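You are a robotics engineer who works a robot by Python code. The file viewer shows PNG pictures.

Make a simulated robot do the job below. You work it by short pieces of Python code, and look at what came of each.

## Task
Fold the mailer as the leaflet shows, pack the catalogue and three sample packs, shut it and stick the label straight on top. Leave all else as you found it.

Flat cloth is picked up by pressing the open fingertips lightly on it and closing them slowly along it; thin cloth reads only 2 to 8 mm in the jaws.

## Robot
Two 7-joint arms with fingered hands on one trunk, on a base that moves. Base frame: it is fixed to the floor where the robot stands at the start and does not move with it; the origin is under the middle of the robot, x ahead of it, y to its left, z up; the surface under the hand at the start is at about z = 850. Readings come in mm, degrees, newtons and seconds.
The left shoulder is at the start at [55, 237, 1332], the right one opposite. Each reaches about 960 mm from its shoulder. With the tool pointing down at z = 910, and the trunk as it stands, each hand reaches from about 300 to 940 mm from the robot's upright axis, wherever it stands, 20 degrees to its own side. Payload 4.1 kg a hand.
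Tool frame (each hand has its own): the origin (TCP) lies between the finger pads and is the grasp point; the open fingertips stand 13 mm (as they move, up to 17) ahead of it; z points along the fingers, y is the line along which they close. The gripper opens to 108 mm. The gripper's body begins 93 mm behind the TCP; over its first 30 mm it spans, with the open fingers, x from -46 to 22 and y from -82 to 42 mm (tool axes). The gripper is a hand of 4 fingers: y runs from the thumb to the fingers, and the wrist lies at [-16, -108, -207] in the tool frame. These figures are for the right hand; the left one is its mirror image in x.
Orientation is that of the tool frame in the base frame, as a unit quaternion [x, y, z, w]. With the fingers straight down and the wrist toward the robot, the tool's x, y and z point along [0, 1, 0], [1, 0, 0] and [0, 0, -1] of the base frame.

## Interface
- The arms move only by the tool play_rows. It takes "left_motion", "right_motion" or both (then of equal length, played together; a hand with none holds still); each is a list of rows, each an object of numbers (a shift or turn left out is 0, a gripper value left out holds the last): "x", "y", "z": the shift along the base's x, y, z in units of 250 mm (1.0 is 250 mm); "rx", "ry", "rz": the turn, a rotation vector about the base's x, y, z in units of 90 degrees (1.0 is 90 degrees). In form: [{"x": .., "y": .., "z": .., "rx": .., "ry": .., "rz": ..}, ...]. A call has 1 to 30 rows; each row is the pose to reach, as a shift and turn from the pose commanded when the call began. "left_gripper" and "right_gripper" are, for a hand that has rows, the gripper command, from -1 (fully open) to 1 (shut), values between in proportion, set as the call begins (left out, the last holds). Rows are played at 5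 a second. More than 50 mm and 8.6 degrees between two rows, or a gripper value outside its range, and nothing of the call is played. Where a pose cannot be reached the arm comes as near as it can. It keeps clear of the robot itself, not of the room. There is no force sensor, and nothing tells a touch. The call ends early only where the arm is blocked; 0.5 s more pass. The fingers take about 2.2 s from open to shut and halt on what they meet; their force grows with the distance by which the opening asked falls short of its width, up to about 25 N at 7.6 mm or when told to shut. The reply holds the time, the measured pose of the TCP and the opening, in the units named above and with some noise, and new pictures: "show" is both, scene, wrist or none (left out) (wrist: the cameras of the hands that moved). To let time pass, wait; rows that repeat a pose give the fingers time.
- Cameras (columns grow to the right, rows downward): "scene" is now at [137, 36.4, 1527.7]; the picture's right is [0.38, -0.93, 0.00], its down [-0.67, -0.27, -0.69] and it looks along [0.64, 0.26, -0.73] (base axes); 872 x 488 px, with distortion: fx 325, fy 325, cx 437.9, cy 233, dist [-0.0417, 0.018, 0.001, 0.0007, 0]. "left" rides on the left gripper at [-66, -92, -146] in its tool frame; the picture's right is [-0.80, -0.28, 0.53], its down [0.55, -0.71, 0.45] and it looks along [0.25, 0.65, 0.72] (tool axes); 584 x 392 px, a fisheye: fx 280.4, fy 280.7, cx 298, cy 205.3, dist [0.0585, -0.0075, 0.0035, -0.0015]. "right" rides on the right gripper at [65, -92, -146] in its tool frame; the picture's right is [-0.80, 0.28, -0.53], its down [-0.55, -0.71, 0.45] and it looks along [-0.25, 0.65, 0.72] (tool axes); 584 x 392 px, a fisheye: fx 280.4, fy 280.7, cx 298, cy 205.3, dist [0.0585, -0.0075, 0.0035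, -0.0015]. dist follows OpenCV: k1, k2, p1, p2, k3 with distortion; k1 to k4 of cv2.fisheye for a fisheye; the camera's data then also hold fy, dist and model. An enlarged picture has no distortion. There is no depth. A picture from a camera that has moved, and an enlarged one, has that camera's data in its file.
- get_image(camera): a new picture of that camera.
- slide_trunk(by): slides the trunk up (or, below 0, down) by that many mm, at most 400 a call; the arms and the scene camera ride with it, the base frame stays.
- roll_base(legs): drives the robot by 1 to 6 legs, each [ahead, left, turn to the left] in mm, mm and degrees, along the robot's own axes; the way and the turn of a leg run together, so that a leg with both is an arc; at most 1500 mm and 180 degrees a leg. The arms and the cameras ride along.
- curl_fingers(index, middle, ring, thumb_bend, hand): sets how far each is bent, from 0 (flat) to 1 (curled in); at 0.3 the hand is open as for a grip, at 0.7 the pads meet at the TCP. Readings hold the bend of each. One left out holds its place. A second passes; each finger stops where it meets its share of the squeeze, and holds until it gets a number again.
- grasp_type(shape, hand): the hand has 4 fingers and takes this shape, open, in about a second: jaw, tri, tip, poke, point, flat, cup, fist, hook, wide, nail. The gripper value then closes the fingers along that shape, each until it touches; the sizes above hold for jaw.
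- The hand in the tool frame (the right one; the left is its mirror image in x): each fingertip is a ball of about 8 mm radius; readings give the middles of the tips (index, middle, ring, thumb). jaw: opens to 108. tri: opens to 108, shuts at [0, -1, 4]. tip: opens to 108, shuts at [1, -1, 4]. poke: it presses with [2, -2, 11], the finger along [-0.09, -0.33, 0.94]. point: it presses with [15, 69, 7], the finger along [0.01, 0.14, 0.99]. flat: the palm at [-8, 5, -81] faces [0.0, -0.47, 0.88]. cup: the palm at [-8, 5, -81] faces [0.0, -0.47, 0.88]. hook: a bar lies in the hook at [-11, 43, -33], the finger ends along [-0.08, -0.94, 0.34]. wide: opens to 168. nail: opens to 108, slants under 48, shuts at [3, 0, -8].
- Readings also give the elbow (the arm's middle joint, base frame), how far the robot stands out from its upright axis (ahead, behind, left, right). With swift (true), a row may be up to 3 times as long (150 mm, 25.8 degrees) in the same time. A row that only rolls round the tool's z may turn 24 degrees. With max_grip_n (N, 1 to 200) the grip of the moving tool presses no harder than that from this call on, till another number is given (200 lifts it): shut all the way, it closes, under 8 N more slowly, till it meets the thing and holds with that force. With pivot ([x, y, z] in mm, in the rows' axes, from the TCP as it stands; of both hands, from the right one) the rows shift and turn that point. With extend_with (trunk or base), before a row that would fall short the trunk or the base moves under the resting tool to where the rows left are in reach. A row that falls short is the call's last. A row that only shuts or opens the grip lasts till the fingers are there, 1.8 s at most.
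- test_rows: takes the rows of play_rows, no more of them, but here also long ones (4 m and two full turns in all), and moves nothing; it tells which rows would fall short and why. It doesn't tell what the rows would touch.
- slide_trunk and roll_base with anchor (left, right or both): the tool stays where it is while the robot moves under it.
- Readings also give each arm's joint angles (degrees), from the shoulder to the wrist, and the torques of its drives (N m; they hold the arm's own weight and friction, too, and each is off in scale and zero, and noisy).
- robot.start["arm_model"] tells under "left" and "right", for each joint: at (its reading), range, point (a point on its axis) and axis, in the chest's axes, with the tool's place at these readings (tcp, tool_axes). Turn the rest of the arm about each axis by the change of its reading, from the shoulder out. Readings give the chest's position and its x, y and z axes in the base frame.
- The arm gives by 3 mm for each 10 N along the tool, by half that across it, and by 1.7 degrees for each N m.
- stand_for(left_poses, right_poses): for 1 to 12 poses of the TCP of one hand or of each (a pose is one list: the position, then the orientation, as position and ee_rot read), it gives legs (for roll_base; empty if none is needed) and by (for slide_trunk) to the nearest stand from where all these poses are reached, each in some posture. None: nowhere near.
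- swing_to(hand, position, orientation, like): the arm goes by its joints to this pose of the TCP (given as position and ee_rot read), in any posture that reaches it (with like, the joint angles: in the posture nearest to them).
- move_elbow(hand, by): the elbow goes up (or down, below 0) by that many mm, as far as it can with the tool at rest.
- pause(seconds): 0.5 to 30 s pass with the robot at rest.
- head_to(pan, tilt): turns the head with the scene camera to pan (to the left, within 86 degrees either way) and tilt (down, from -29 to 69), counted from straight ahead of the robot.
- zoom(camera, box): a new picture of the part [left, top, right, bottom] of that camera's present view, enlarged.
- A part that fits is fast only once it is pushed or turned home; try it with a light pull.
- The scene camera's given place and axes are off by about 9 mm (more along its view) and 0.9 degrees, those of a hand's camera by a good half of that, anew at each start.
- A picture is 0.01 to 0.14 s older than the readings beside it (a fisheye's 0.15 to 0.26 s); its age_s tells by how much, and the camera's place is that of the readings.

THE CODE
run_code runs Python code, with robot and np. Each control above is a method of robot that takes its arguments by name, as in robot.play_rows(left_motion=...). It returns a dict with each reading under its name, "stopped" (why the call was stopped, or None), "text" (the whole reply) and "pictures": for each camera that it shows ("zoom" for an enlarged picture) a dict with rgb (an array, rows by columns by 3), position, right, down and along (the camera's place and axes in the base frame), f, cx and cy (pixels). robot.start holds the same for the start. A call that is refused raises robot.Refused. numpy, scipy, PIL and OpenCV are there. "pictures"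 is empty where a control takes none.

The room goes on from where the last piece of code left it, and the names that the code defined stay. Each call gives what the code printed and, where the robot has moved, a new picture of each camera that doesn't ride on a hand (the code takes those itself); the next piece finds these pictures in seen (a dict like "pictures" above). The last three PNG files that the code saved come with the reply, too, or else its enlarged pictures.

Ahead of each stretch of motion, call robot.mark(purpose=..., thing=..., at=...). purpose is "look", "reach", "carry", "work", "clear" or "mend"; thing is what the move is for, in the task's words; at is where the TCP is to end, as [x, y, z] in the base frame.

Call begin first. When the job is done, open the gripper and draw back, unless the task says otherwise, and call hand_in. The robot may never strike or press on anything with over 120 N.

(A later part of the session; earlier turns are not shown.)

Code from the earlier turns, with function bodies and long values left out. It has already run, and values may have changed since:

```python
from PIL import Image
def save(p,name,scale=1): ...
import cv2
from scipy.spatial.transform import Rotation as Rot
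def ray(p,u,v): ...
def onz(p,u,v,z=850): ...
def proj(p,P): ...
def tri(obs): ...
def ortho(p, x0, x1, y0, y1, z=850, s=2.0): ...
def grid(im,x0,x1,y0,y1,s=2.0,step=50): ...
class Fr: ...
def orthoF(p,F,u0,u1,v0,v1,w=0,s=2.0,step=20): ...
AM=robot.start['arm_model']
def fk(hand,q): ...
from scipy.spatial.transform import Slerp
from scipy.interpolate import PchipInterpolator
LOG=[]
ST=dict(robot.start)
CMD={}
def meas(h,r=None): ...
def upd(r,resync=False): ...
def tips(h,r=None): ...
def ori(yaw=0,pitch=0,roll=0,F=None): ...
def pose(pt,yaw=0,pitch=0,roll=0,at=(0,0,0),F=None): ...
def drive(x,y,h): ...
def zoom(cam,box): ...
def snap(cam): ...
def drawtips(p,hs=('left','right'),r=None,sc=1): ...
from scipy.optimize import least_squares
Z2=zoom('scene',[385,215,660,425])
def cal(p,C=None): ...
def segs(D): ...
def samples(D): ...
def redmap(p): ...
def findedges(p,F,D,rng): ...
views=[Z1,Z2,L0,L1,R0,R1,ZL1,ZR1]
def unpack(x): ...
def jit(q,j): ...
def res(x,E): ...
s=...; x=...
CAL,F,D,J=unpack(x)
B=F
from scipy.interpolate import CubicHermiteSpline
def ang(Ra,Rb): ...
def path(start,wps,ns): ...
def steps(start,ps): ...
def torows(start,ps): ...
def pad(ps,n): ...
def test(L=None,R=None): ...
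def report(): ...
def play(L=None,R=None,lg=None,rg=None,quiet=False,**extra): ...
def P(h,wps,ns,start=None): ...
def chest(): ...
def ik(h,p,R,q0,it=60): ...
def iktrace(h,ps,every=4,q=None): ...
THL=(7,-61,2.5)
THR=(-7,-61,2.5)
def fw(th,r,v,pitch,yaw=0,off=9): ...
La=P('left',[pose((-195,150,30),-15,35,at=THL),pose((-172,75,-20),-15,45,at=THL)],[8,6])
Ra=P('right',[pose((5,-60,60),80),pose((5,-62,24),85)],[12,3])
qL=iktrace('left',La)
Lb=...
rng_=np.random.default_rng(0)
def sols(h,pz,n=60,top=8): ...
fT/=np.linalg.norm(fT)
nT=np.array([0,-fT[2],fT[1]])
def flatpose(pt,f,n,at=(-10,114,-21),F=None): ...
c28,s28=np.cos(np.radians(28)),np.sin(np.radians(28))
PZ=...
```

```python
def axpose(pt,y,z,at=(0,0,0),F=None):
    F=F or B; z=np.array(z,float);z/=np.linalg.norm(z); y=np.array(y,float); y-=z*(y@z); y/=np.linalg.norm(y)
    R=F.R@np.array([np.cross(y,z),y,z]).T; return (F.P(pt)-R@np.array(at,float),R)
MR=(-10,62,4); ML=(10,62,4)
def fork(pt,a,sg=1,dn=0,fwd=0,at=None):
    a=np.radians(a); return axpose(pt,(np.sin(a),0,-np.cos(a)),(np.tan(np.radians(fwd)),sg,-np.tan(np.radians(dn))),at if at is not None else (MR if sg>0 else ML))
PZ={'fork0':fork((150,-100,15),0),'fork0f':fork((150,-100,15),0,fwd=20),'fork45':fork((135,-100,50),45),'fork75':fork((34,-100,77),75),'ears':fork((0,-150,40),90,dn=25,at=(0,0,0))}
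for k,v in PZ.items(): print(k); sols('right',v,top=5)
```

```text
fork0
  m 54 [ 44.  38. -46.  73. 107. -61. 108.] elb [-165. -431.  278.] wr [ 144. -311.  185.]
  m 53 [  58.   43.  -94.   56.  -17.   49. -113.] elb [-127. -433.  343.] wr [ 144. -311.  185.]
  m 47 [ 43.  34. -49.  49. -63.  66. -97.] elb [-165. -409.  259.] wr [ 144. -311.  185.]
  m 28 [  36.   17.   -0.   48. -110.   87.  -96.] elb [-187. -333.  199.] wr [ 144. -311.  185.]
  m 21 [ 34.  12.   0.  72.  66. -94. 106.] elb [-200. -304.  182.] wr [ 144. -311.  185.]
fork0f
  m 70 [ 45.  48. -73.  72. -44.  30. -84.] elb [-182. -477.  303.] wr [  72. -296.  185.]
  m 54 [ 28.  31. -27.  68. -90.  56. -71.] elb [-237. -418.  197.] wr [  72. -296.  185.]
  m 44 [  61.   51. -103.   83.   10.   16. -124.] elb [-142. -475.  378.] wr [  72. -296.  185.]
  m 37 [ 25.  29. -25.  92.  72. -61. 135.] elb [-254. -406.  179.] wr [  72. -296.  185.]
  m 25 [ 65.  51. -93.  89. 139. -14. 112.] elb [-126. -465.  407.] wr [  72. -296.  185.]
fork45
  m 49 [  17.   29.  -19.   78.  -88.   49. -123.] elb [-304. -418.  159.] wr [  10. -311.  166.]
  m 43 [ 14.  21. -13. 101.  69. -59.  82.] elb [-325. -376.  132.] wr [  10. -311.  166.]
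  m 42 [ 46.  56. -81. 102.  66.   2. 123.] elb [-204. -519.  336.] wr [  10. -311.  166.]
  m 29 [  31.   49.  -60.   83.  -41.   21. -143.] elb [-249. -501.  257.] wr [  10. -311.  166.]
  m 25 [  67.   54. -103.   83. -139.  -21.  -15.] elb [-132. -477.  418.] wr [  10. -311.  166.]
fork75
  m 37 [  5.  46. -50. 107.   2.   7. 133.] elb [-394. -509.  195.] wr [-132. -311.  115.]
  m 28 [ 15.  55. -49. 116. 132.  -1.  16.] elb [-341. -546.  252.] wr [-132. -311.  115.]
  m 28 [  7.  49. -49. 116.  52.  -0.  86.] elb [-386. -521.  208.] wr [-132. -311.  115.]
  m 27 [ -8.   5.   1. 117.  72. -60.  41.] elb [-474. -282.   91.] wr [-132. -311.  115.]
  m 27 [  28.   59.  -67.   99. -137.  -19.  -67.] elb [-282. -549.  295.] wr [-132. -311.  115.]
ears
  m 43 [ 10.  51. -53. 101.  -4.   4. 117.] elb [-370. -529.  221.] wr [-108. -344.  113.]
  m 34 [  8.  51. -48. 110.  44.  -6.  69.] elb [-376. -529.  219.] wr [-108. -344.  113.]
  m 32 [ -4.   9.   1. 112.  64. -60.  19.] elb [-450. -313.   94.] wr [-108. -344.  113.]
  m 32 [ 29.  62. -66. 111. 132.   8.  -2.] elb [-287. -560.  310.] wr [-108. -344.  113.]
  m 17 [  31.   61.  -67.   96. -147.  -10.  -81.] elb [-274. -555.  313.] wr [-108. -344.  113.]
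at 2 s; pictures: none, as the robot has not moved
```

```python
def quat(R): return [float(a) for a in Rot.from_matrix(R).as_quat()]
def mark(purpose,thing,pz): robot.mark(purpose=purpose,thing=thing,at=[round(float(a),1) for a in (pz[0] if isinstance(pz,tuple) else pz)])
pz=pose((10,-70,150),65)
q,e,pts=ik('right',pz[0],pz[1],[25,26,-38,110,45,-72,-20]); print(q.round(0),e)
mark('reach','mailer',pose((10,-58,8.5),65))
r=upd(robot.swing_to(hand='right',position=[float(a) for a in pz[0]],orientation=quat(pz[1]),like=[float(a) for a in q])); print(r['text'])
CMD['right']=pz; report()
```

```text
[ 29.  27. -32. 124.  50. -88.  -2.] 1.9654267185597986e-06
t: 7.6
left_position: [139.7, 346.7, 980.1]
left_ee_rot: [0.611, 0.792, -0.001, 0.0]
left_gripper_width: 107.7
left_shape: jaw
left_bend: [0.3, 0.3, 0.3, 0.3]
left_fingertips: [[-9.4, 61.0, 3.6], [9.1, 60.6, 3.8], [28.2, 62.6, -0.4], [6.9, -61.1, 2.6]]
left_joint angles: [-43.8, 103.9, -12.9, 137.5, -7.2, -34.4, 102.2]
left_joint torques: [4.01, 11.32, 8.19, 1.98, -1.1, -0.17, -0.19]
left_elbow: [-202.0, 449.3, 1406.9]
right_position: [428.3, -85.4, 1004.6]
right_ee_rot: [0.093, 0.996, 0.0, 0.0]
right_gripper_width: 107.5
right_shape: jaw
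right_bend: [0.3, 0.3, 0.3, 0.3]
right_fingertips: [[8.4, 60.5, 3.4], [-10.2, 62.5, 4.0], [-28.3, 61.5, 0.4], [-7.3, -61.2, 2.4]]
right_joint angles: [29.2, 26.9, -31.8, 124.5, 49.7, -88.0, -1.6]
right_joint torques: [23.67, 4.66, 10.0, 6.0, -0.85, 0.72, 0.22]
right_elbow: [275.9, -449.4, 1040.6]
trunk travel left (down, up): [-833.0, 107.0]
robot x, y, heading: [-101.0, -157.7, 14.9]
stands out: [599.0, 289.0, 691.0, 457.0]
chest position: [-98.6, -157.8, 1326.6]
chest axes: [[0.9672, 0.2538, -0.0024], [-0.2538, 0.9672, -0.0013], [0.002, 0.0019, 1.0]]
head pan, tilt: [22.1, 46.4]
left tcpB [-162.7  420.7  127.1] errB [0.2 0.3 0. ] ang 0.0 w 107.7 q [-43.8, 103.9, -12.9, 137.5, -7.2, -34.4, 102.2] elbB [-469.  604.  554.]
   tipsB [[-101.7, 411.7, 123.4], [-102.2, 430.2, 123.2], [-100.3, 449.3, 127.3], [-223.9, 427.1, 124.6]] bend [0.3, 0.3, 0.3, 0.3]
right tcpB [ 10.3 -69.3 151.6] errB [0.3 0.7 1.6] ang 0.0 w 107.5 q [29.2, 26.9, -31.8, 124.5, 49.7, -88.0, -1.6] elbB [-227. -384.  188.]
   tipsB [[28.2, -10.9, 148.2], [46.0, -16.9, 147.6], [61.9, -25.5, 151.2], [-8.9, -127.8, 149.2]] bend [0.3, 0.3, 0.3, 0.3]
at 8 s; pictures: scene
```

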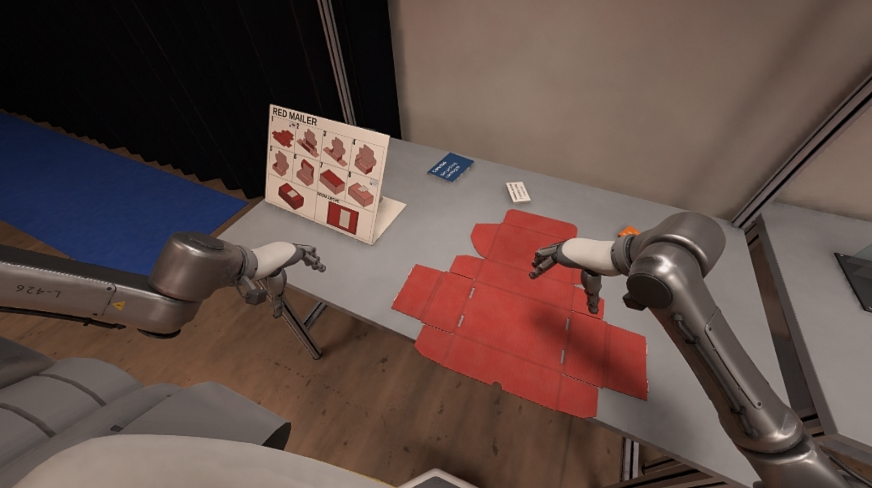

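```python
CMD['right']=meas('right')
La=P('left',[pose((-195,160,30),-15,35,at=THL),pose((-174,88,-20),-15,45,at=THL)],[8,6])
Ra=P('right',[pose((10,-60,35),68),pose((10,-58,16),68),pose((10,-58,9.5),68)],[7,3,4])
test(La,Ra)
mark('reach','mailer front wall',La[-1])
r=play(La,Ra)
a=snap('left'); b=snap('right')
Image.fromarray(np.hstack([drawtips(cal(a),sc=1.5),drawtips(cal(b),sc=1.5)])).save('a.png')
print(ST['right_joint torques'],ST['right_fingertips'])
```

```text
left 14 [44.1  5.9]
right 14 [20.7  0.6]
every row is in reach
left fingertips at the last pose, as now bent (base frame): [[297.0, 4.0, 921.0], [297.0, 23.0, 921.0], [295.0, 41.0, 924.0], [209.0, 21.0, 836.0]]
right fingertips at the last pose, as now bent (base frame): [[424.0, -14.0, 857.0], [443.0, -15.0, 857.0], [461.0, -18.0, 861.0], [424.0, -137.0, 859.0]]
t 11.5
left tcpB [-137.2   69.9   28.1] errB [-1.3 -0.6  3.2] ang 0.2 w 107.6 q [-15.1, 32.7, -54.1, 111.1, -88.6, -38.3, 103.0] elbB [-542.  413.  145.]
   tipsB [[-95.4, 49.0, 68.5], [-89.3, 67.9, 68.6], [-87.2, 85.7, 72.4], [-175.5, 87.3, -16.8]] bend [0.3, 0.3, 0.3, 0.3]
right tcpB [ 11.5 -58.   11.4] errB [ 1.5 -0.   1.9] ang 0.9 w 106.7 q [21.0, 23.9, -38.7, 110.2, 43.3, -71.5, -15.5] elbB [-285. -375.  149.]
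   tipsB [[26.5, 1.2, 8.9], [44.5, -3.9, 8.4], [60.9, -11.8, 12.0], [-4.9, -117.4, 8.0]] bend [0.3, 0.3, 0.3, 0.3]
[17.32, 4.58, 6.83, 4.37, -0.46, -0.32, 0.23] [[8.4, 60.5, 3.4], [-10.2, 62.5, 4.0], [-28.3, 61.5, 0.4], [-7.3, -61.2, 2.4]]
at 12 s; pictures: scene, a.png
```

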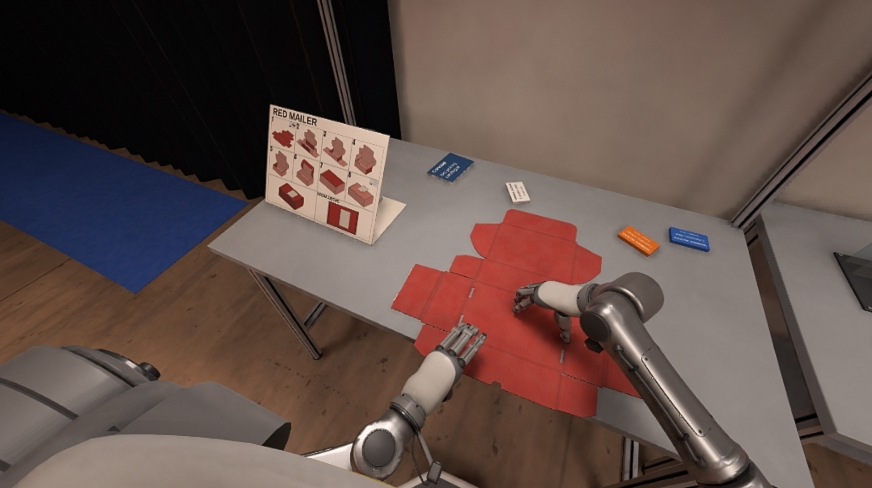

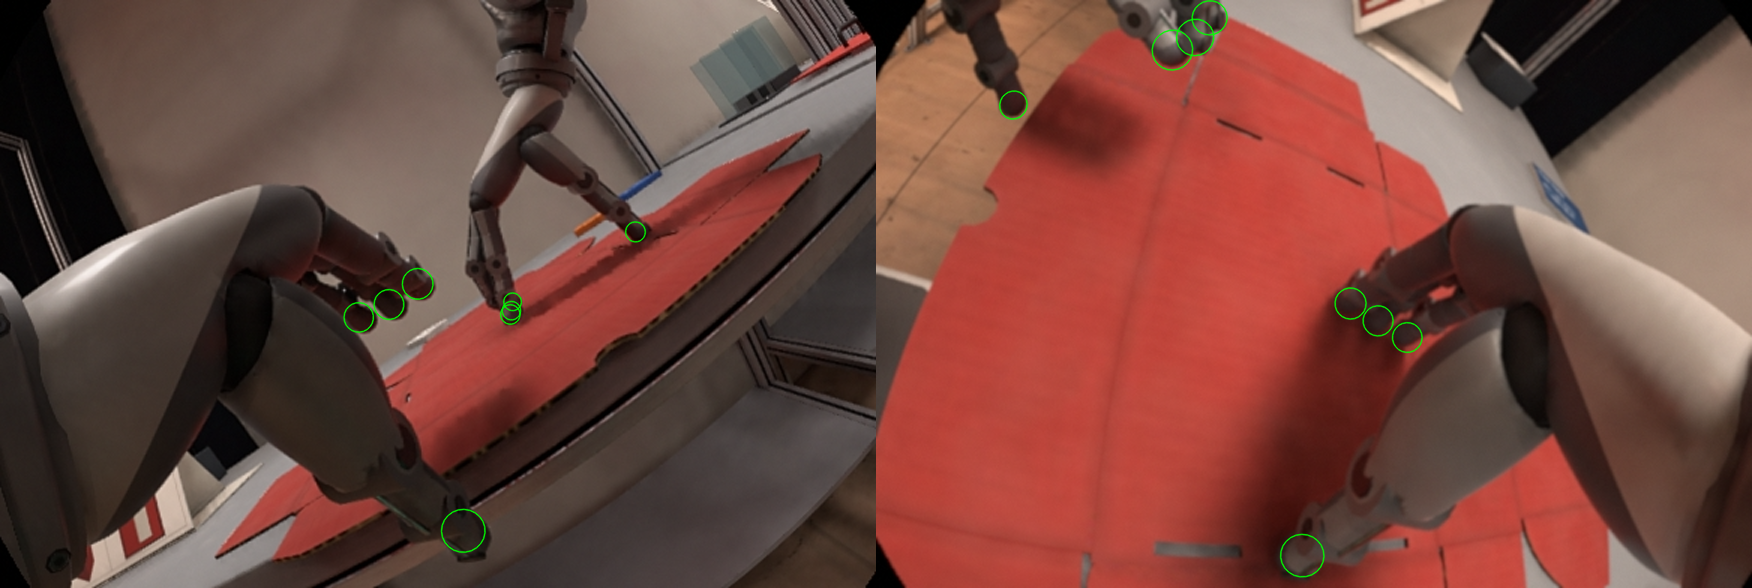

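```python
a=zoom('left',[400,60,584,200]); b=zoom('left',[130,290,260,392]); c=zoom('left',[280,0,460,230])
Image.fromarray(np.hstack([cv2.resize(p['rgb'],None,fx=1.4,fy=1.4,interpolation=cv2.INTER_CUBIC) for p in(a,b)])).save('a.png'); save(c,'b.png',1.6)
print(B.inv(a['position']))
```

```text
[-317.40193809   49.85551406   65.07626015]
at 12 s; pictures: a.png, b.png
```

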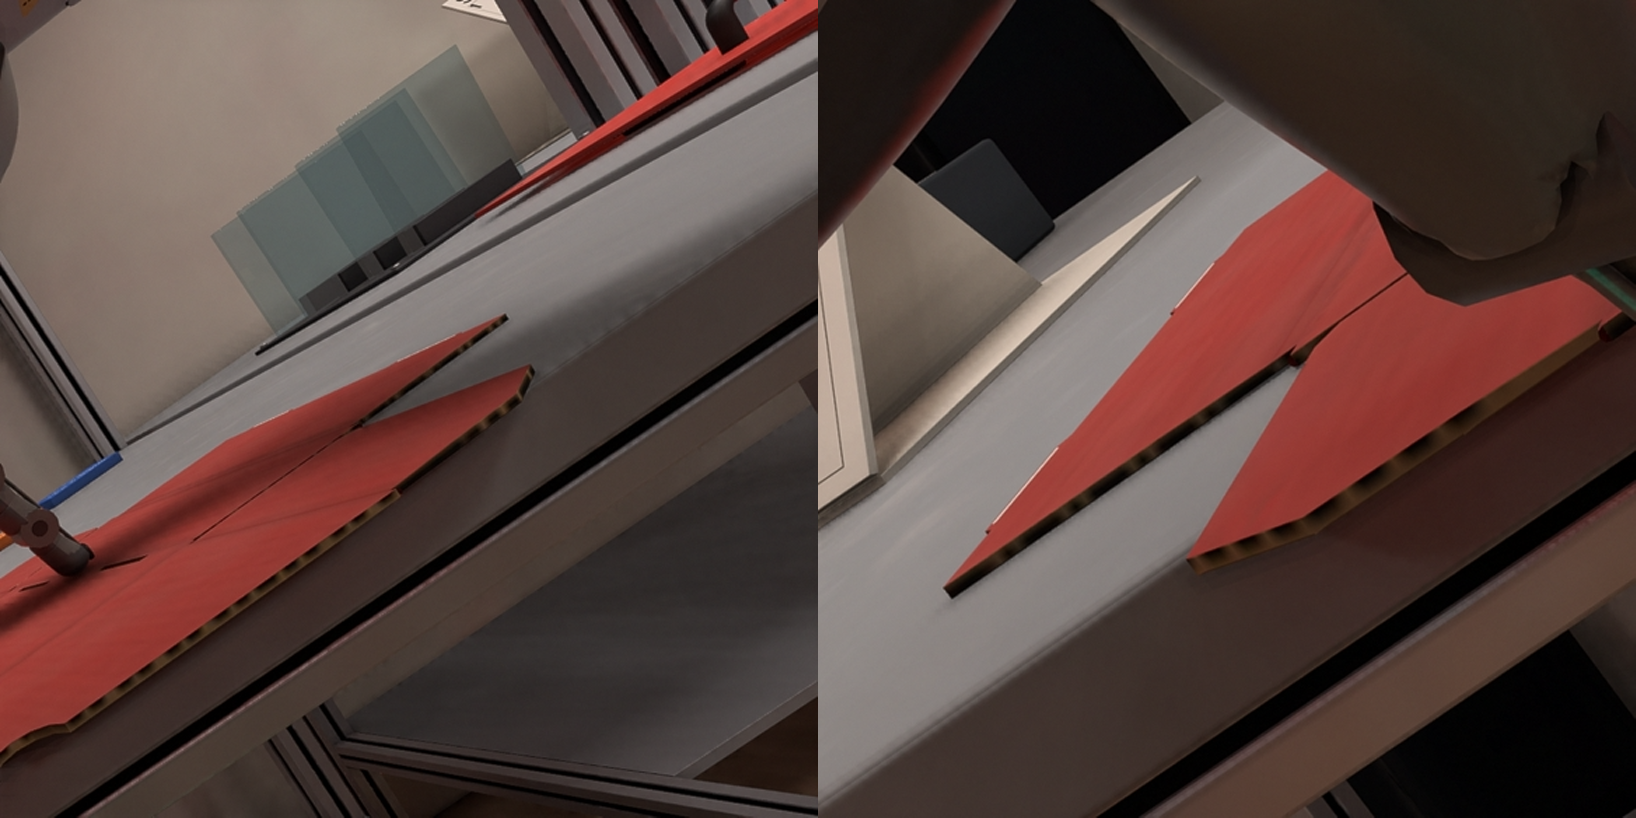

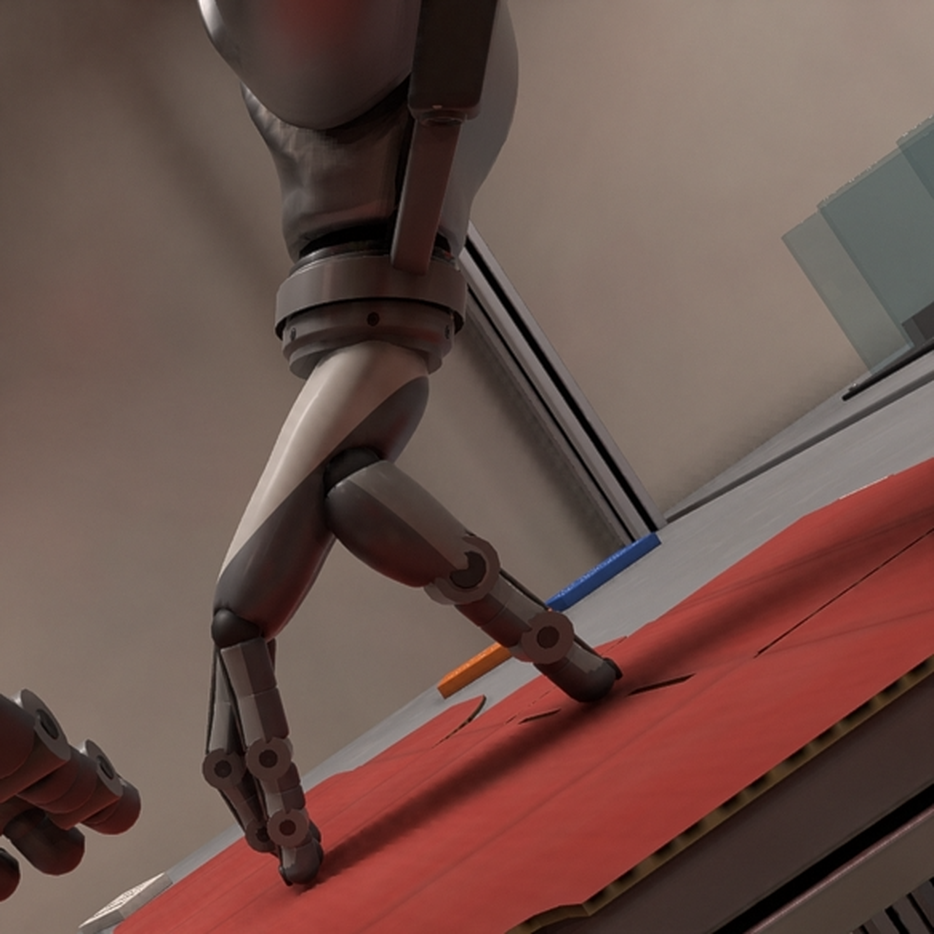

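```python
def onplane(p,u,v,X0,n):
    o,d=ray(p,u,v); return o+d*((X0-o)@n)/(d@n)
pr,Rr=meas('right'); cc=cal(c)
for nm,u,v,xx in[('MCP',240,628,9),('PIP',268,760,17),('DIP',288,828,17),('tip',300,862,9),('T_MCP',468,570,4),('T_IP',548,637,3),('Ttip',594,680,-7),('crotch',328,535,0),('palm',275,635,0),('thenar',430,585,-5),('Tbase',350,465,0),('back',215,600,0),('back2',265,450,-10),('wrist',370,340,-10),('nail',620,672,-7)]:
    print(nm,((onplane(cc,(u+.5)/1.6-.5,(v+.5)/1.6-.5,pr+xx*Rr[:,0],Rr[:,0])-pr)@Rr).round(0))
CMD['left']=meas('left')
THLh=(3,-35,7)
La=P('left',[pose((-158,86,-24),-15,48,at=THLh)],[6])
mark('reach','mailer front wall',La[-1])
r=play(La,lg=0.0); print(ST['left_fingertips'])
a=snap('left'); b=zoom('right',[0,0,260,180])
Image.fromarray(np.hstack([drawtips(cal(a),sc=1.49)[:584],drawtips(cal(b),sc=1)])).save('a.png')
```

```text
MCP [  9.  28. -83.]
PIP [ 17.  45. -37.]
DIP [ 17.  53. -11.]
tip [ 9. 59.  4.]
T_MCP [  4. -49. -53.]
T_IP [  3. -59. -18.]
Ttip [ -7. -65.   5.]
crotch [  0. -16. -93.]
palm [  0.  20. -74.]
thenar [ -5. -36. -57.]
Tbase [   0.  -35. -108.]
back [  0.  32. -99.]
back2 [ -10.  -13. -134.]
wrist [ -10.  -63. -140.]
nail [ -7. -73.   7.]
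t 13.2
left tcpB [-141.    78.6    6.4] errB [ 0.2  0.2 -0.3] ang 0.2 w 49.2 q [-13.6, 34.5, -55.4, 105.9, -97.9, -41.6, 115.0] elbB [-531.  423.  151.]
   tipsB [[-119.8, 64.8, 28.1], [-113.9, 81.9, 28.5], [-111.8, 97.8, 32.4], [-157.6, 85.3, -17.2]] bend [0.52, 0.51, 0.5, 0.53]
right tcpB [ 11.7 -58.   11.5] errB [1.7 0.  2. ] ang 1.3 w 105.8 q [21.0, 23.9, -38.6, 110.2, 43.3, -71.3, -15.6] elbB [-286. -375.  151.]
   tipsB [[26.8, 1.3, 9.4], [43.9, -5.6, 8.8], [61.1, -11.7, 12.5], [-4.7, -117.3, 7.7]] bend [0.3, 0.3, 0.3, 0.3]
[[-7.9, 32.2, 3.2], [10.1, 33.4, 3.9], [26.0, 34.9, -0.3], [2.2, -29.4, 2.6]]
at 13 s; pictures: scene, a.png
```

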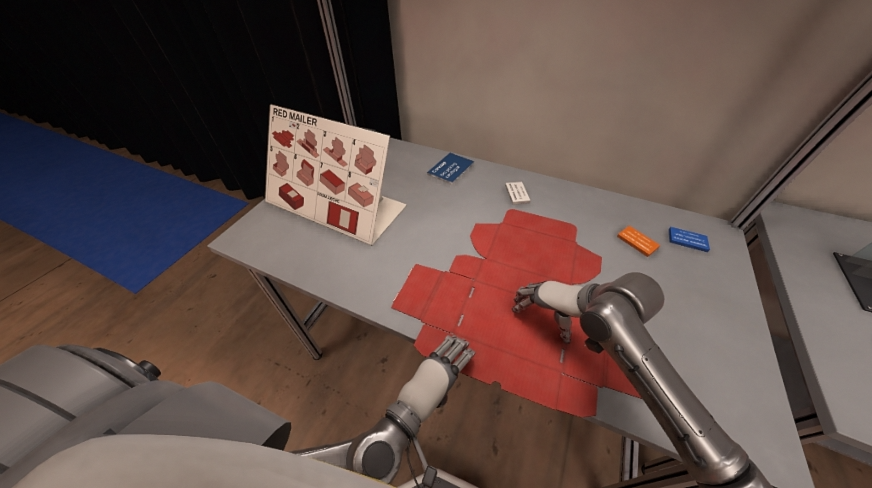

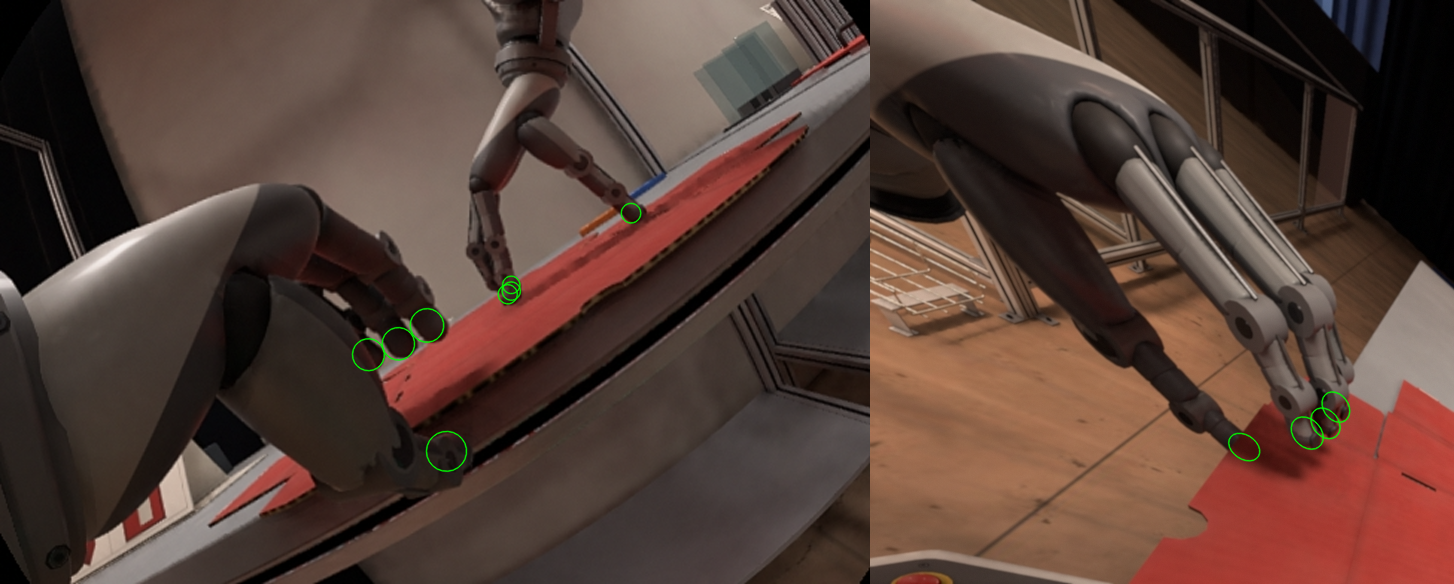

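```python
THLh=(2.2,-29.4,2.6)
def fw(th,r,v,pitch,yaw=0,off=9.5,at=THLh):
    t=np.radians(th); return pose((-76.5-r*np.cos(t)-off*np.sin(t),v,-1.5+r*np.sin(t)-off*np.cos(t)),yaw,pitch,at=at)
La=P('left',[pose((-145,86,-16),-15,48,at=THLh),fw(12,66,86,48,-15),fw(30,65,86,46,-12),fw(50,63,86,42,-9),fw(70,61,86,35,-6),fw(90,60,86,27,-3),fw(105,60,86,21),fw(120,60,86,16)],[2,3,3,2,2,2,2,3])
test(La)
mark('work','mailer front wall',La[-1])
r=play(La)
a=zoom('left',[200,60,584,330]); b=zoom('right',[0,0,330,330])
Image.fromarray(np.hstack([a['rgb'],b['rgb']])).resize((1636,818)).save('a.png')
```

```text
left 19 [11.9  4.3]
every row is in reach
left fingertips at the last pose, as now bent (base frame): [[386.0, 54.0, 923.0], [383.0, 72.0, 923.0], [380.0, 88.0, 928.0], [326.0, 49.0, 907.0]]
t 17.5
left tcpB [-30.6  84.5  65.6] errB [-3.4  0.7 -0.2] ang 0.4 w 52.1 q [1.7, 14.5, -46.5, 122.7, -28.2, -77.1, 47.9] elbB [-418.  305.   98.]
   tipsB [[3.1, 75.4, 70.5], [4.6, 94.8, 71.5], [2.9, 110.3, 75.7], [-60.3, 87.3, 53.7]] bend [0.5, 0.5, 0.5, 0.51]
right tcpB [ 12.  -57.8  11.3] errB [2.  0.2 1.8] ang 1.2 w 103.6 q [20.9, 23.9, -38.7, 110.3, 43.0, -71.3, -15.4] elbB [-284. -375.  153.]
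   tipsB [[27.1, 1.4, 9.1], [44.1, -4.3, 8.7], [61.4, -11.6, 12.3], [-4.3, -117.2, 7.7]] bend [0.3, 0.31, 0.3, 0.33]
at 17 s; pictures: scene, a.png
```

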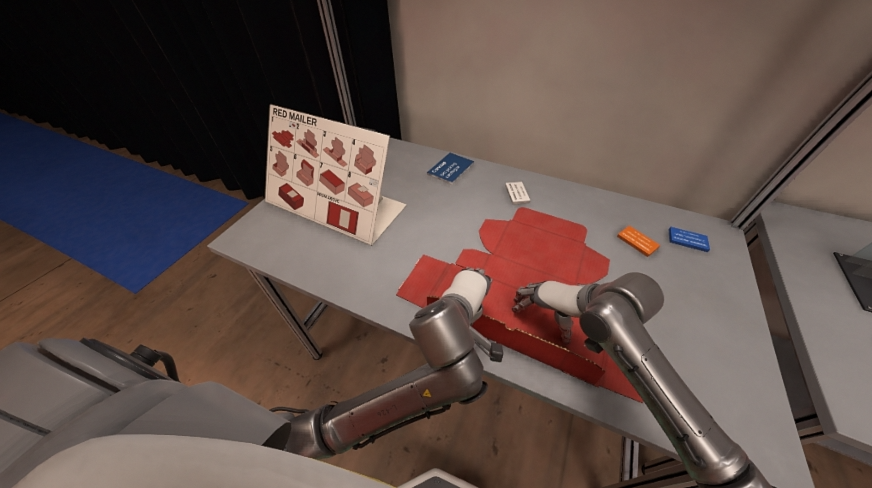

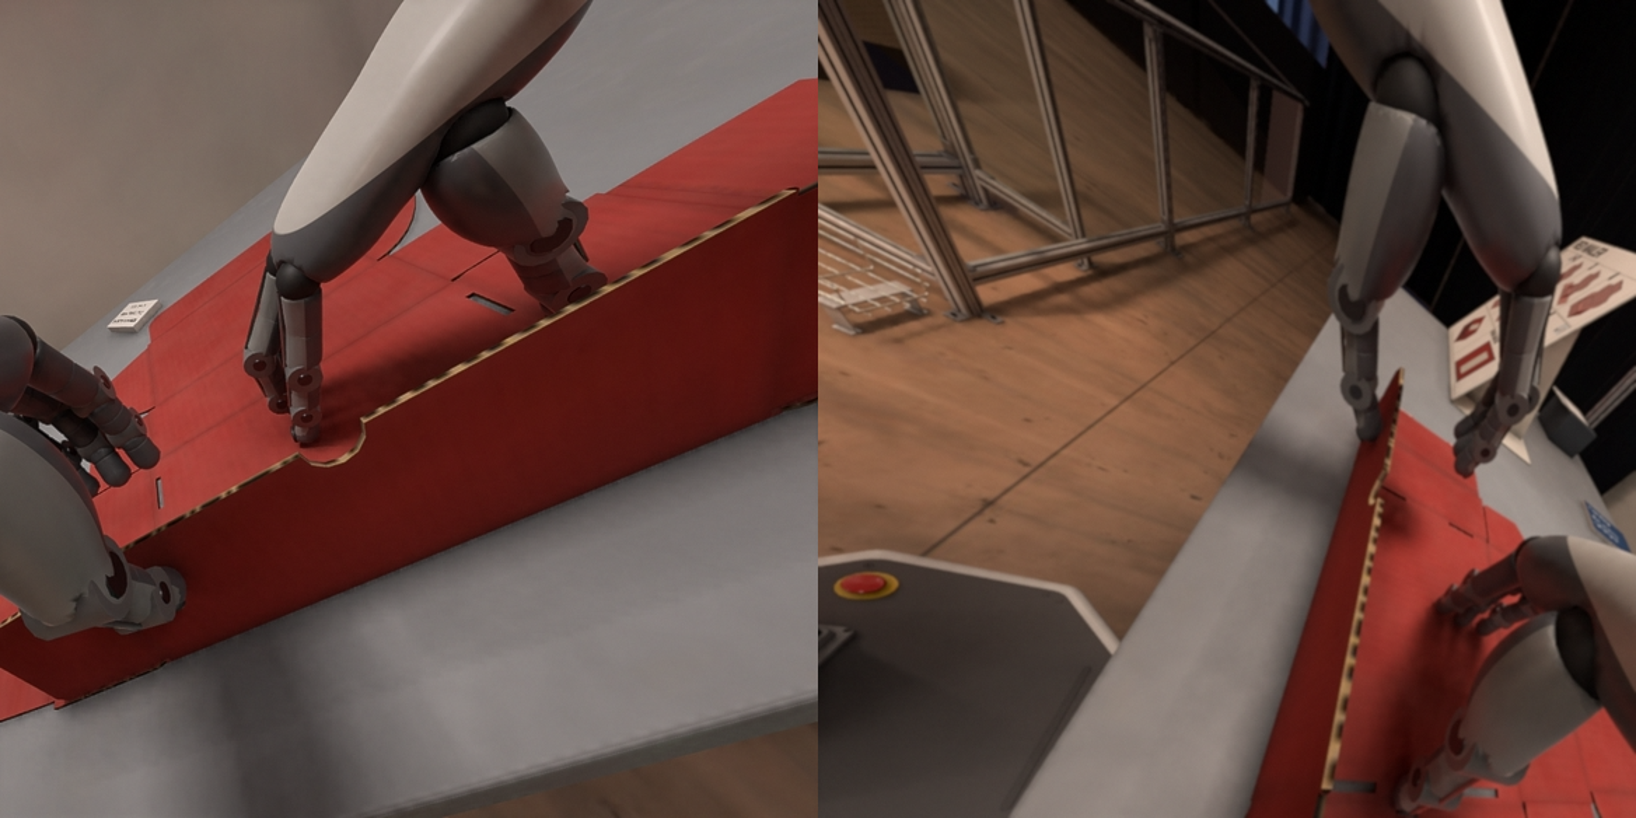

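```python
TH=3.0
curve=[(156,109),(158,120),(163,133),(172,146),(185,158),(200,168),(218,177)]
def mir(poly): return [(u,-v) for u,v in poly]
PAN={} # name: (parent, hinge point, hinge axis, polygon)
def addp(n,par,hp,ax,poly): PAN[n]=(par,np.array(list(hp)+[0.]),np.array(list(ax)+[0.]),np.array([[u,v,0.] for u,v in poly]))
addp('base',None,(0,0),(0,1),[(-76.5,-119.5),(-76.5,119.5),(76.5,119.5),(76.5,-119.5)])
addp('F','base',(-76.5,0),(0,1),[(-76.5,-117.5),(-153,-117.5),(-153,-10),(-143,0),(-153,10),(-153,117.5),(-76.5,117.5)])
addp('K','base',(76.5,0),(0,-1),[(76.5,-117.5),(152.5,-117.5),(152.5,117.5),(76.5,117.5)])
addp('lid','K',(152.5,0),(0,-1),[(152.5,-109),(302,-109),(302,109),(152.5,109)])
addp('tuck','lid',(302,0),(0,-1),[(302,-104.8),(354,-104.8),(368,-99),(373.7,-85),(373.7,85),(368,99),(354,104.8),(302,104.8)])
ear=[(79.5,117),(79.5,185),(83,189.3),(135,189.3),(148,164),(151,117)]
for sd,sg in(('L',1),('R',-1)):
    m=lambda poly:[(u,v*sg) for u,v in poly]
    addp('eF'+sd,'F',(0,117*sg),(sg,0),m([(-u,v) for u,v in ear]))
    addp('eK'+sd,'K',(0,117*sg),(sg,0),m(ear))
    addp('o'+sd,'base',(0,119.5*sg),(sg,0),m([(-77.5,119.5),(-77.5,197.5),(77.5,197.5),(77.5,119.5)]))
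    addp('s'+sd,'o'+sd,(0,197.5*sg),(sg,0),m([(-73.5,197.5),(-73.5,204),(73.5,204),(73.5,197.5)]))
    addp('i'+sd,'s'+sd,(0,204*sg),(sg,0),m([(-73.5,204),(-70.7,278.8),(-55,278.8),(-53,282),(-27,282),(-25,278.8),(25,278.8),(27,282),(53,282),(55,278.8),(70.7,278.8),(73.5,204)]))
    addp('f'+sd,'lid',(0,109*sg),(sg,0),m(curve+[(272,177),(296,109)]))
M=dict(x=401.2,y=-20.8,h=14.3,z=853.,rx=0.,ry=0.,**{k:0. for k in PAN if k!='base'})
def frames(M):
    T={'base':(Rot.from_euler('ZYX',[M['h'],M['ry'],M['rx']],degrees=True).as_matrix(),np.array([M['x'],M['y'],M['z']-TH/2]))}
    for n,(par,hp,ax,poly) in PAN.items():
        if par is None: continue
        R,t=T[par]; Ri=Rot.from_rotvec(ax*np.radians(M[n])).as_matrix(); T[n]=(R@Ri,t+R@(hp-Ri@hp))
    return T
def mp(M,n,u,v,w=0):
    R,t=frames(M)[n]; return R@np.array([u,v,w],float)+t
def polys(M,w=0):
    T=frames(M); return {n:(PAN[n][3]+[0,0,w])@T[n][0].T+T[n][1] for n in PAN}
def dense(Pl,k=6):
    Q=np.vstack([Pl,Pl[:1]]); return np.vstack([np.linspace(a,b,k,endpoint=False) for a,b in zip(Q,Q[1:])])
def clipz(q,Pl,zm=25):
    d=(Pl-q['position'])@q['along']-zm; out=[]
    for i in range(len(Pl)):
        j=(i+1)%len(Pl)
        if d[i]>0: out.append(Pl[i])
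        if (d[i]>0)!=(d[j]>0): out.append(Pl[i]+(Pl[j]-Pl[i])*d[i]/(d[i]-d[j]))
    return np.array(out)
def overlay(p,M,sc=1.5,tp=True,names=None):
    q=cal(p); im=drawtips(q,sc=sc) if tp else cv2.resize(p['rgb'],None,fx=sc,fy=sc,interpolation=cv2.INTER_CUBIC)
    for n,Pl in polys(M).items():
        if names and n not in names: continue
        Pl=clipz(q,Pl)
        if len(Pl)<3: continue
        uv=(proj(q,dense(Pl))+.5)*sc-.5
        cv2.polylines(im,[np.int32(np.clip(uv,-9000,9000)*16)],True,(0,255,255),1,cv2.LINE_AA,4)
    return im
def redmask(p):
    im=p['rgb'].astype(float); R_,G_,B_=im[...,0],im[...,1],im[...,2]
    return np.clip(((R_-G_)/(R_+G_+8)-0.27)/0.12,0,1)*np.clip((0.62-(G_-B_)/(G_+B_+8)*2)/0.15,0,1)
def sil(q,M,shape):
    m=np.zeros(shape,np.uint8)
    for n,Pl in polys(M,0.5).items():
        Pl=clipz(q,Pl)
        if len(Pl)<3: continue
        uv=proj(q,dense(Pl,4) if q.get('model') else Pl); cv2.fillPoly(m,[np.int32(np.clip(uv,-9000,9000)*16)],255,cv2.LINE_AA,4)
    return m/255.
from scipy.optimize import minimize
def fitsil(ps,M,keys,lam=0.35,stp=None):
    qs=[(cal(p),redmask(p)) for p in ps]; M=dict(M); x0=np.array([M[k] for k in keys]); sc=np.array([1 if k in('h','rx','ry') else 3 for k in keys],float)
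    def f(x):
        M2=dict(M,**dict(zip(keys,x0+x*sc))); c=0
        for q,r in qs:
            s=sil(q,M2,r.shape); c+=((r*(1-s)).sum()+lam*((1-r)*s).sum())/r.sum()
        return c
    x=np.zeros(len(keys))
    for st in(stp or (3,1,.4)):
        x=minimize(f,x,method='Nelder-Mead',options=dict(initial_simplex=np.vstack([x,x+st*np.eye(len(keys))]),xatol=.03,fatol=1e-5,maxfev=120*len(keys))).x
    M.update({k:float(v) for k,v in zip(keys,x0+x*sc)}); print({k:round(M[k],1) for k in keys},round(f(x),4)); return M
def fitpts(obs,M,keys):
    M=dict(M); x0=np.array([M[k] for k in keys])
    def f(x):
        M2=dict(M,**dict(zip(keys,x))); r=[]
        for p,sc,n,uvw,px in obs:
            q=cal(p); X=mp(M2,n,*uvw); r+=list((proj(q,X)[0]-((np.array(px)+.5)/sc-.5))*np.linalg.norm(X-q['position'])/q['f'])
        return np.r_[r,(x-x0)*0.01]
    s=least_squares(f,x0); M.update({k:float(v) for k,v in zip(keys,s.x)}); print({k:round(M[k],1) for k in keys},s.fun[:-len(keys)].round(1)); return M
def hs(*ims,name='a.png'):
    H_=max(i.shape[0] for i in ims); Image.fromarray(np.hstack([np.pad(i,((0,H_-i.shape[0]),(0,0),(0,0))) for i in ims])).save(name)
def vs(*ims,name='a.png'):
    W_=max(i.shape[1] for i in ims); Image.fromarray(np.vstack([np.pad(i,((0,0),(0,W_-i.shape[1]),(0,0))) for i in ims])).save(name)
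z=zoom('scene',[385,200,660,420]); wl=snap('left'); wr=snap('right')
M.update(F=105,h=8,x=410)
M=fitsil([z],M,['x','y','h','F'])
Image.fromarray(overlay(z,M)).save('a.png'); hs(overlay(wl,M),overlay(wr,M),name='b.png')
print(ST['left_joint torques'],ST['left_fingertips'])
```

```text
{'x': 414.5, 'y': -15.2, 'h': 9.6, 'F': 99.3} 0.2021
[8.83, -0.14, 3.93, 7.24, -1.72, 1.14, -0.1] [[-9.0, 33.8, 4.5], [10.4, 35.4, 4.1], [26.0, 34.9, -0.3], [2.7, -31.8, 3.2]]
at 17 s; pictures: a.png, b.png
```

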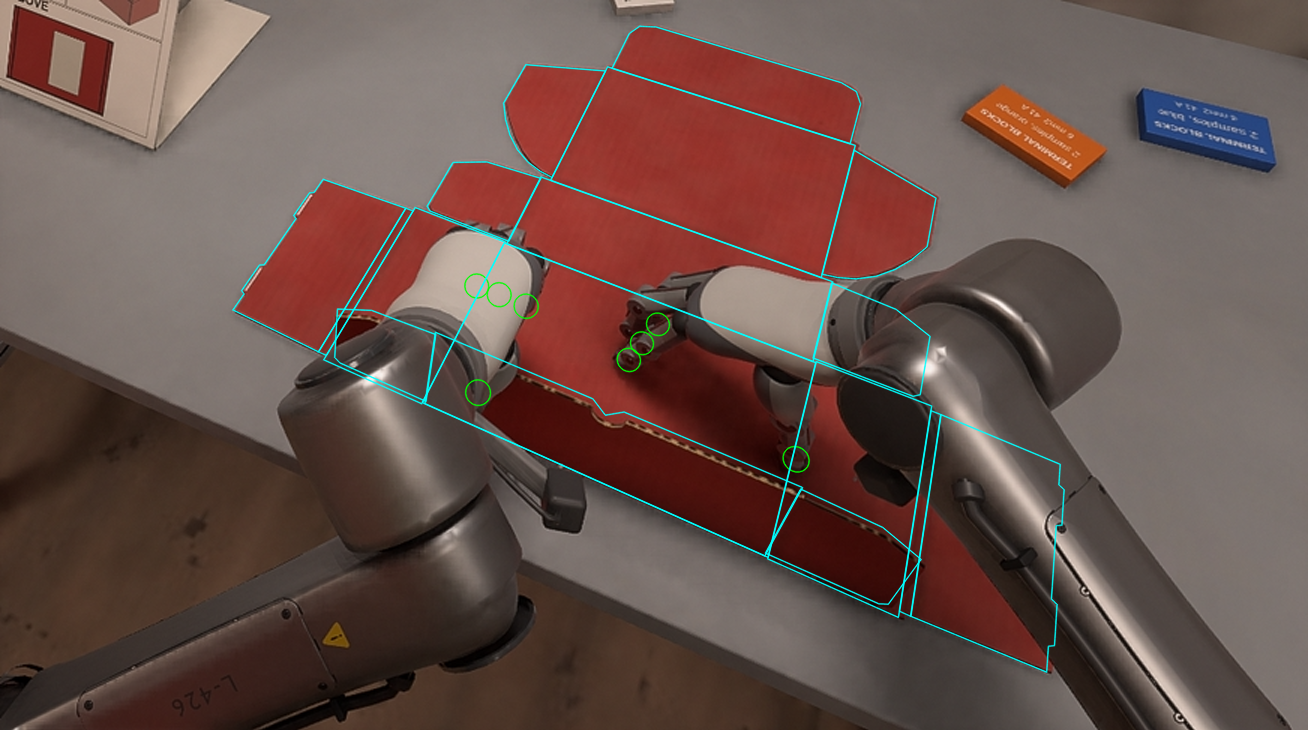

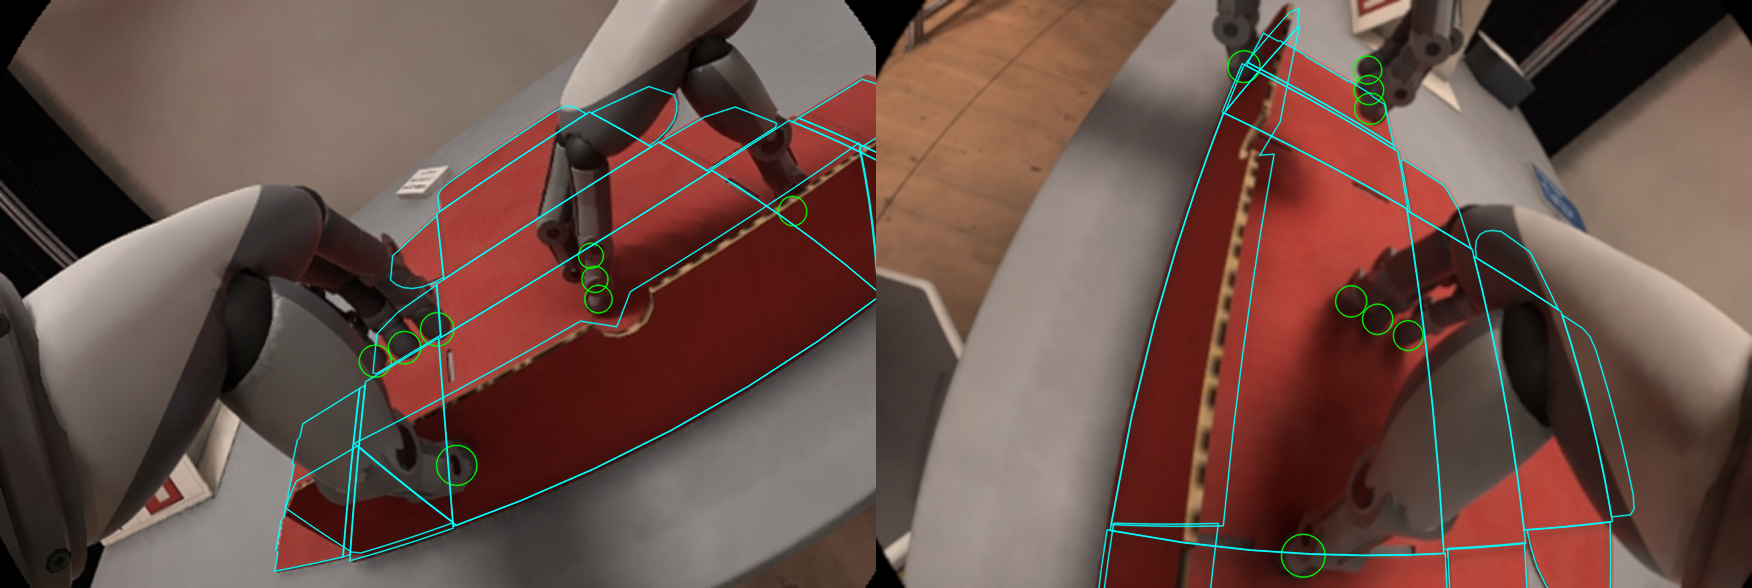

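```python
B0=B
B=Fr(M['x'],M['y'],M['h'],853)
CMD['left']=meas('left')
La=P('left',[pose((-92,80,50),0,10)],[7])
mark('reach','mailer front wall',La[-1])
r=play(La)
z=zoom('scene',[385,200,660,420]); wl=snap('left'); wr=snap('right')
M['F']=75
M=fitsil([z,wr,wl],M,['x','y','h','F'])
Image.fromarray(overlay(z,M)).save('a.png'); hs(overlay(wl,M),overlay(wr,M),name='b.png')
print(ST['left_joint torques'],ST['left_fingertips'],ST['right_joint torques'],ST['right_fingertips'])
```

```text
t 19.2
left tcpB [-87.6  80.2  49.9] errB [ 4.4  0.2 -0.1] ang 0.8 w 53.9 q [-0.9, 17.8, -47.7, 127.0, -22.2, -79.1, 45.4] elbB [-476.  284.  102.]
   tipsB [[-53.5, 71.5, 51.7], [-52.2, 90.9, 52.2], [-53.6, 106.5, 56.4], [-121.5, 82.2, 40.9]] bend [0.5, 0.5, 0.5, 0.5]
right tcpB [  2.  -59.9  11.6] errB [1.3 0.3 2.1] ang 1.2 w 104.3 q [20.9, 24.0, -38.7, 110.3, 43.4, -71.3, -15.7] elbB [-265. -400.  149.]
   tipsB [[12.1, 0.4, 9.4], [30.8, -4.5, 8.6], [47.4, -9.7, 12.5], [-9.3, -120.5, 8.0]] bend [0.3, 0.31, 0.3, 0.33]
{'x': 410.5, 'y': -18.1, 'h': 9.4, 'F': 63.2} 0.4411
[7.12, 0.81, 3.72, 8.08, -2.03, 0.66, -0.15] [[-9.0, 33.8, 4.5], [10.4, 35.4, 4.1], [26.0, 34.9, -0.3], [2.4, -34.9, 2.7]] [17.66, 5.21, 6.6, 2.96, -0.82, -0.6, 0.21] [[8.4, 60.5, 3.4], [-10.9, 61.4, 4.3], [-28.3, 61.5, 0.4], [-7.3, -61.2, 2.4]]
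at 19 s; pictures: scene, a.png, b.png
```

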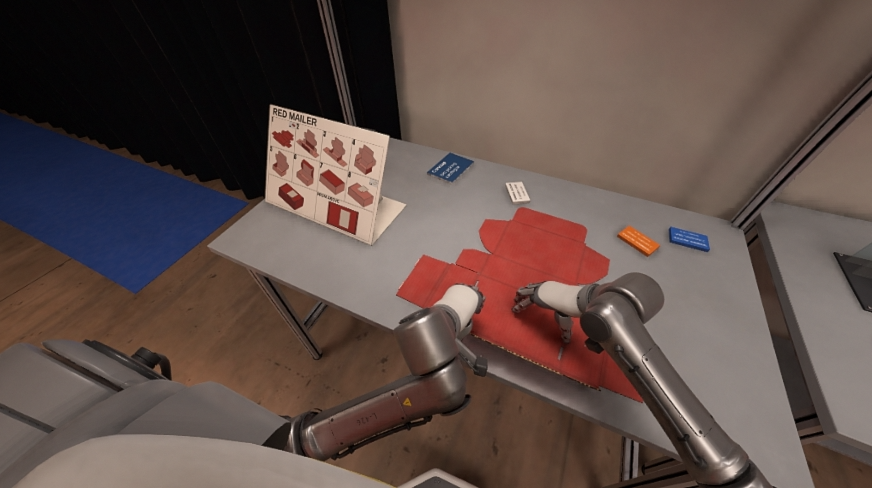

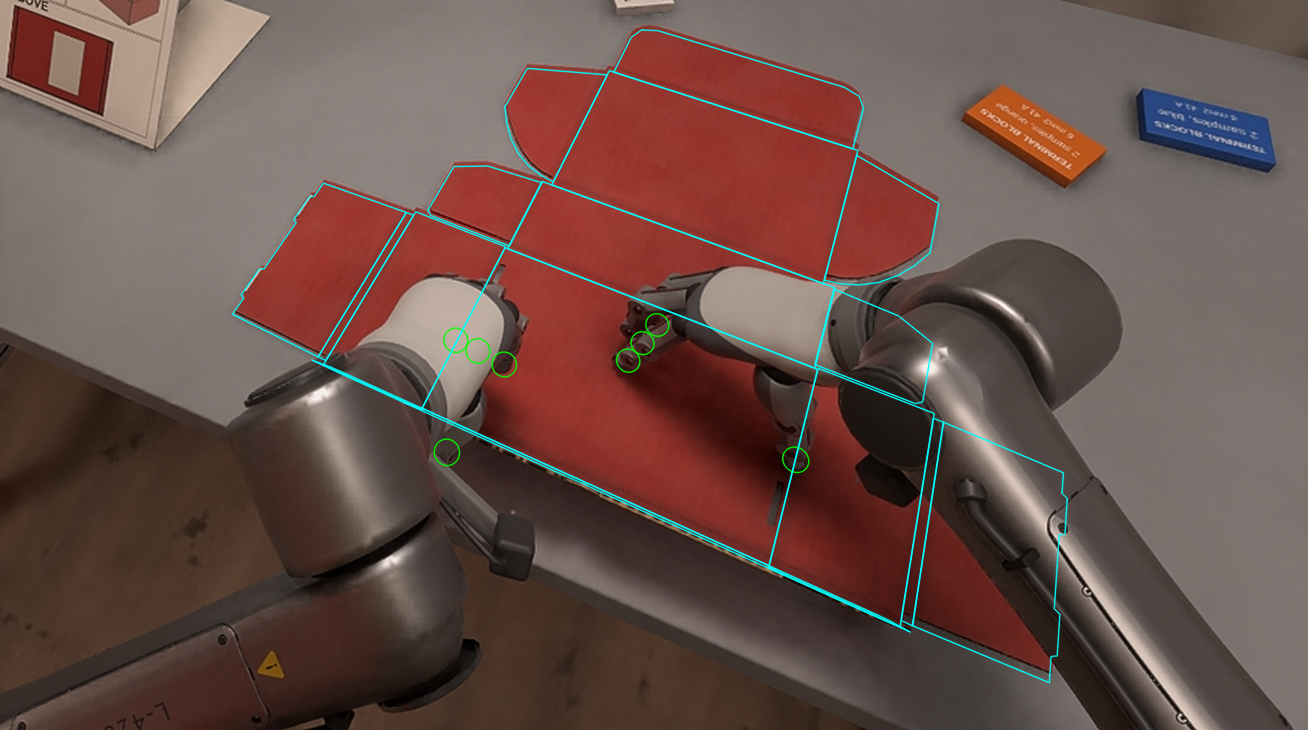

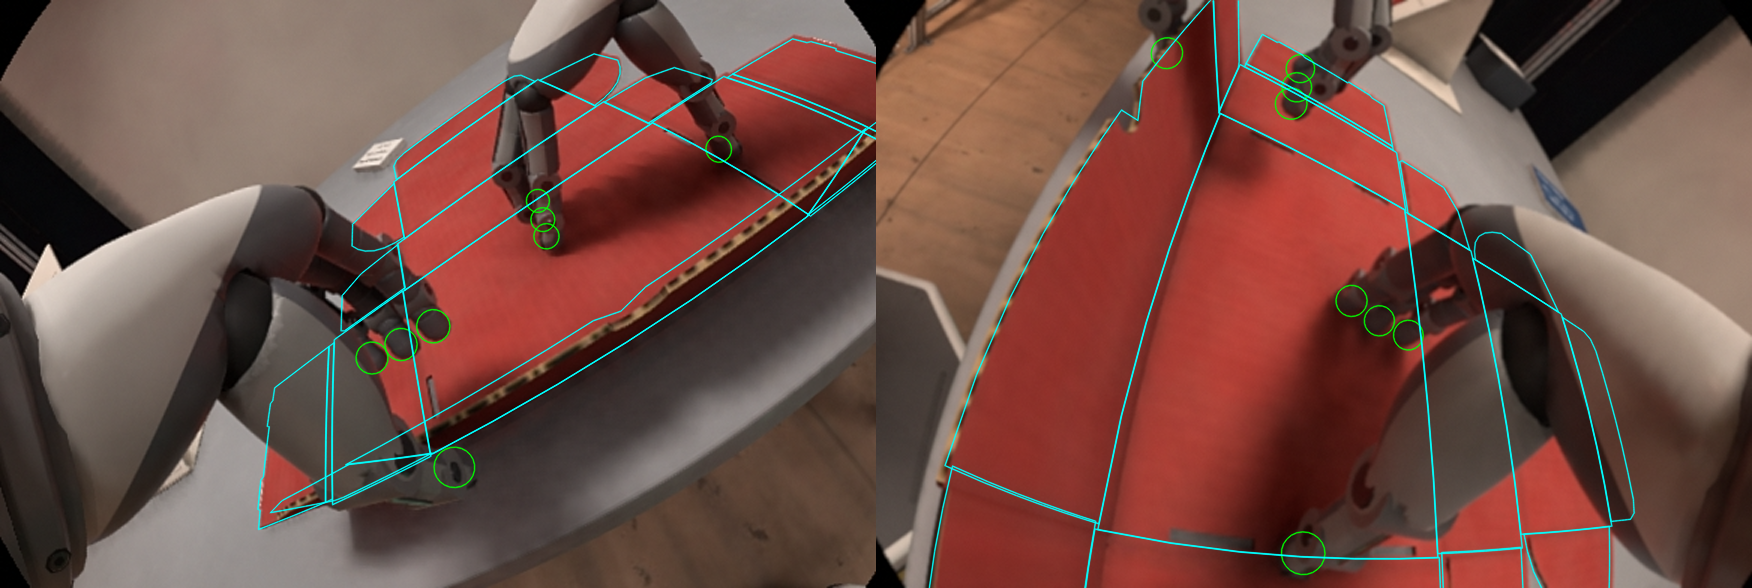

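```python
a=zoom('right',[130,0,330,140]); b=zoom('left',[230,230,400,380])
hs(drawtips(cal(a),sc=1.4),drawtips(cal(b),sc=1.4))
vs(np.uint8(np.dstack([redmask(z)]*3)*255),np.uint8(np.dstack([np.hstack([redmask(wl),redmask(wr)])]*3)*255),name='b.png')
for (u,v) in[(300,250),(450,150),(200,400),(400,330),(600,480),(660,100)]: print(z['rgb'][v,u])
for (u,v) in[(400,250),(420,350),(560,380),(300,300)]: print(wl['rgb'][v,u])
```

```text
[179 164 152]
[141  54  46]
[63 51 44]
[154 126 104]
[73 64 61]
[106  98  94]
[49 35 34]
[85 62 50]
[89 68 53]
[63 57 53]
at 19 s; pictures: a.png, b.png
```

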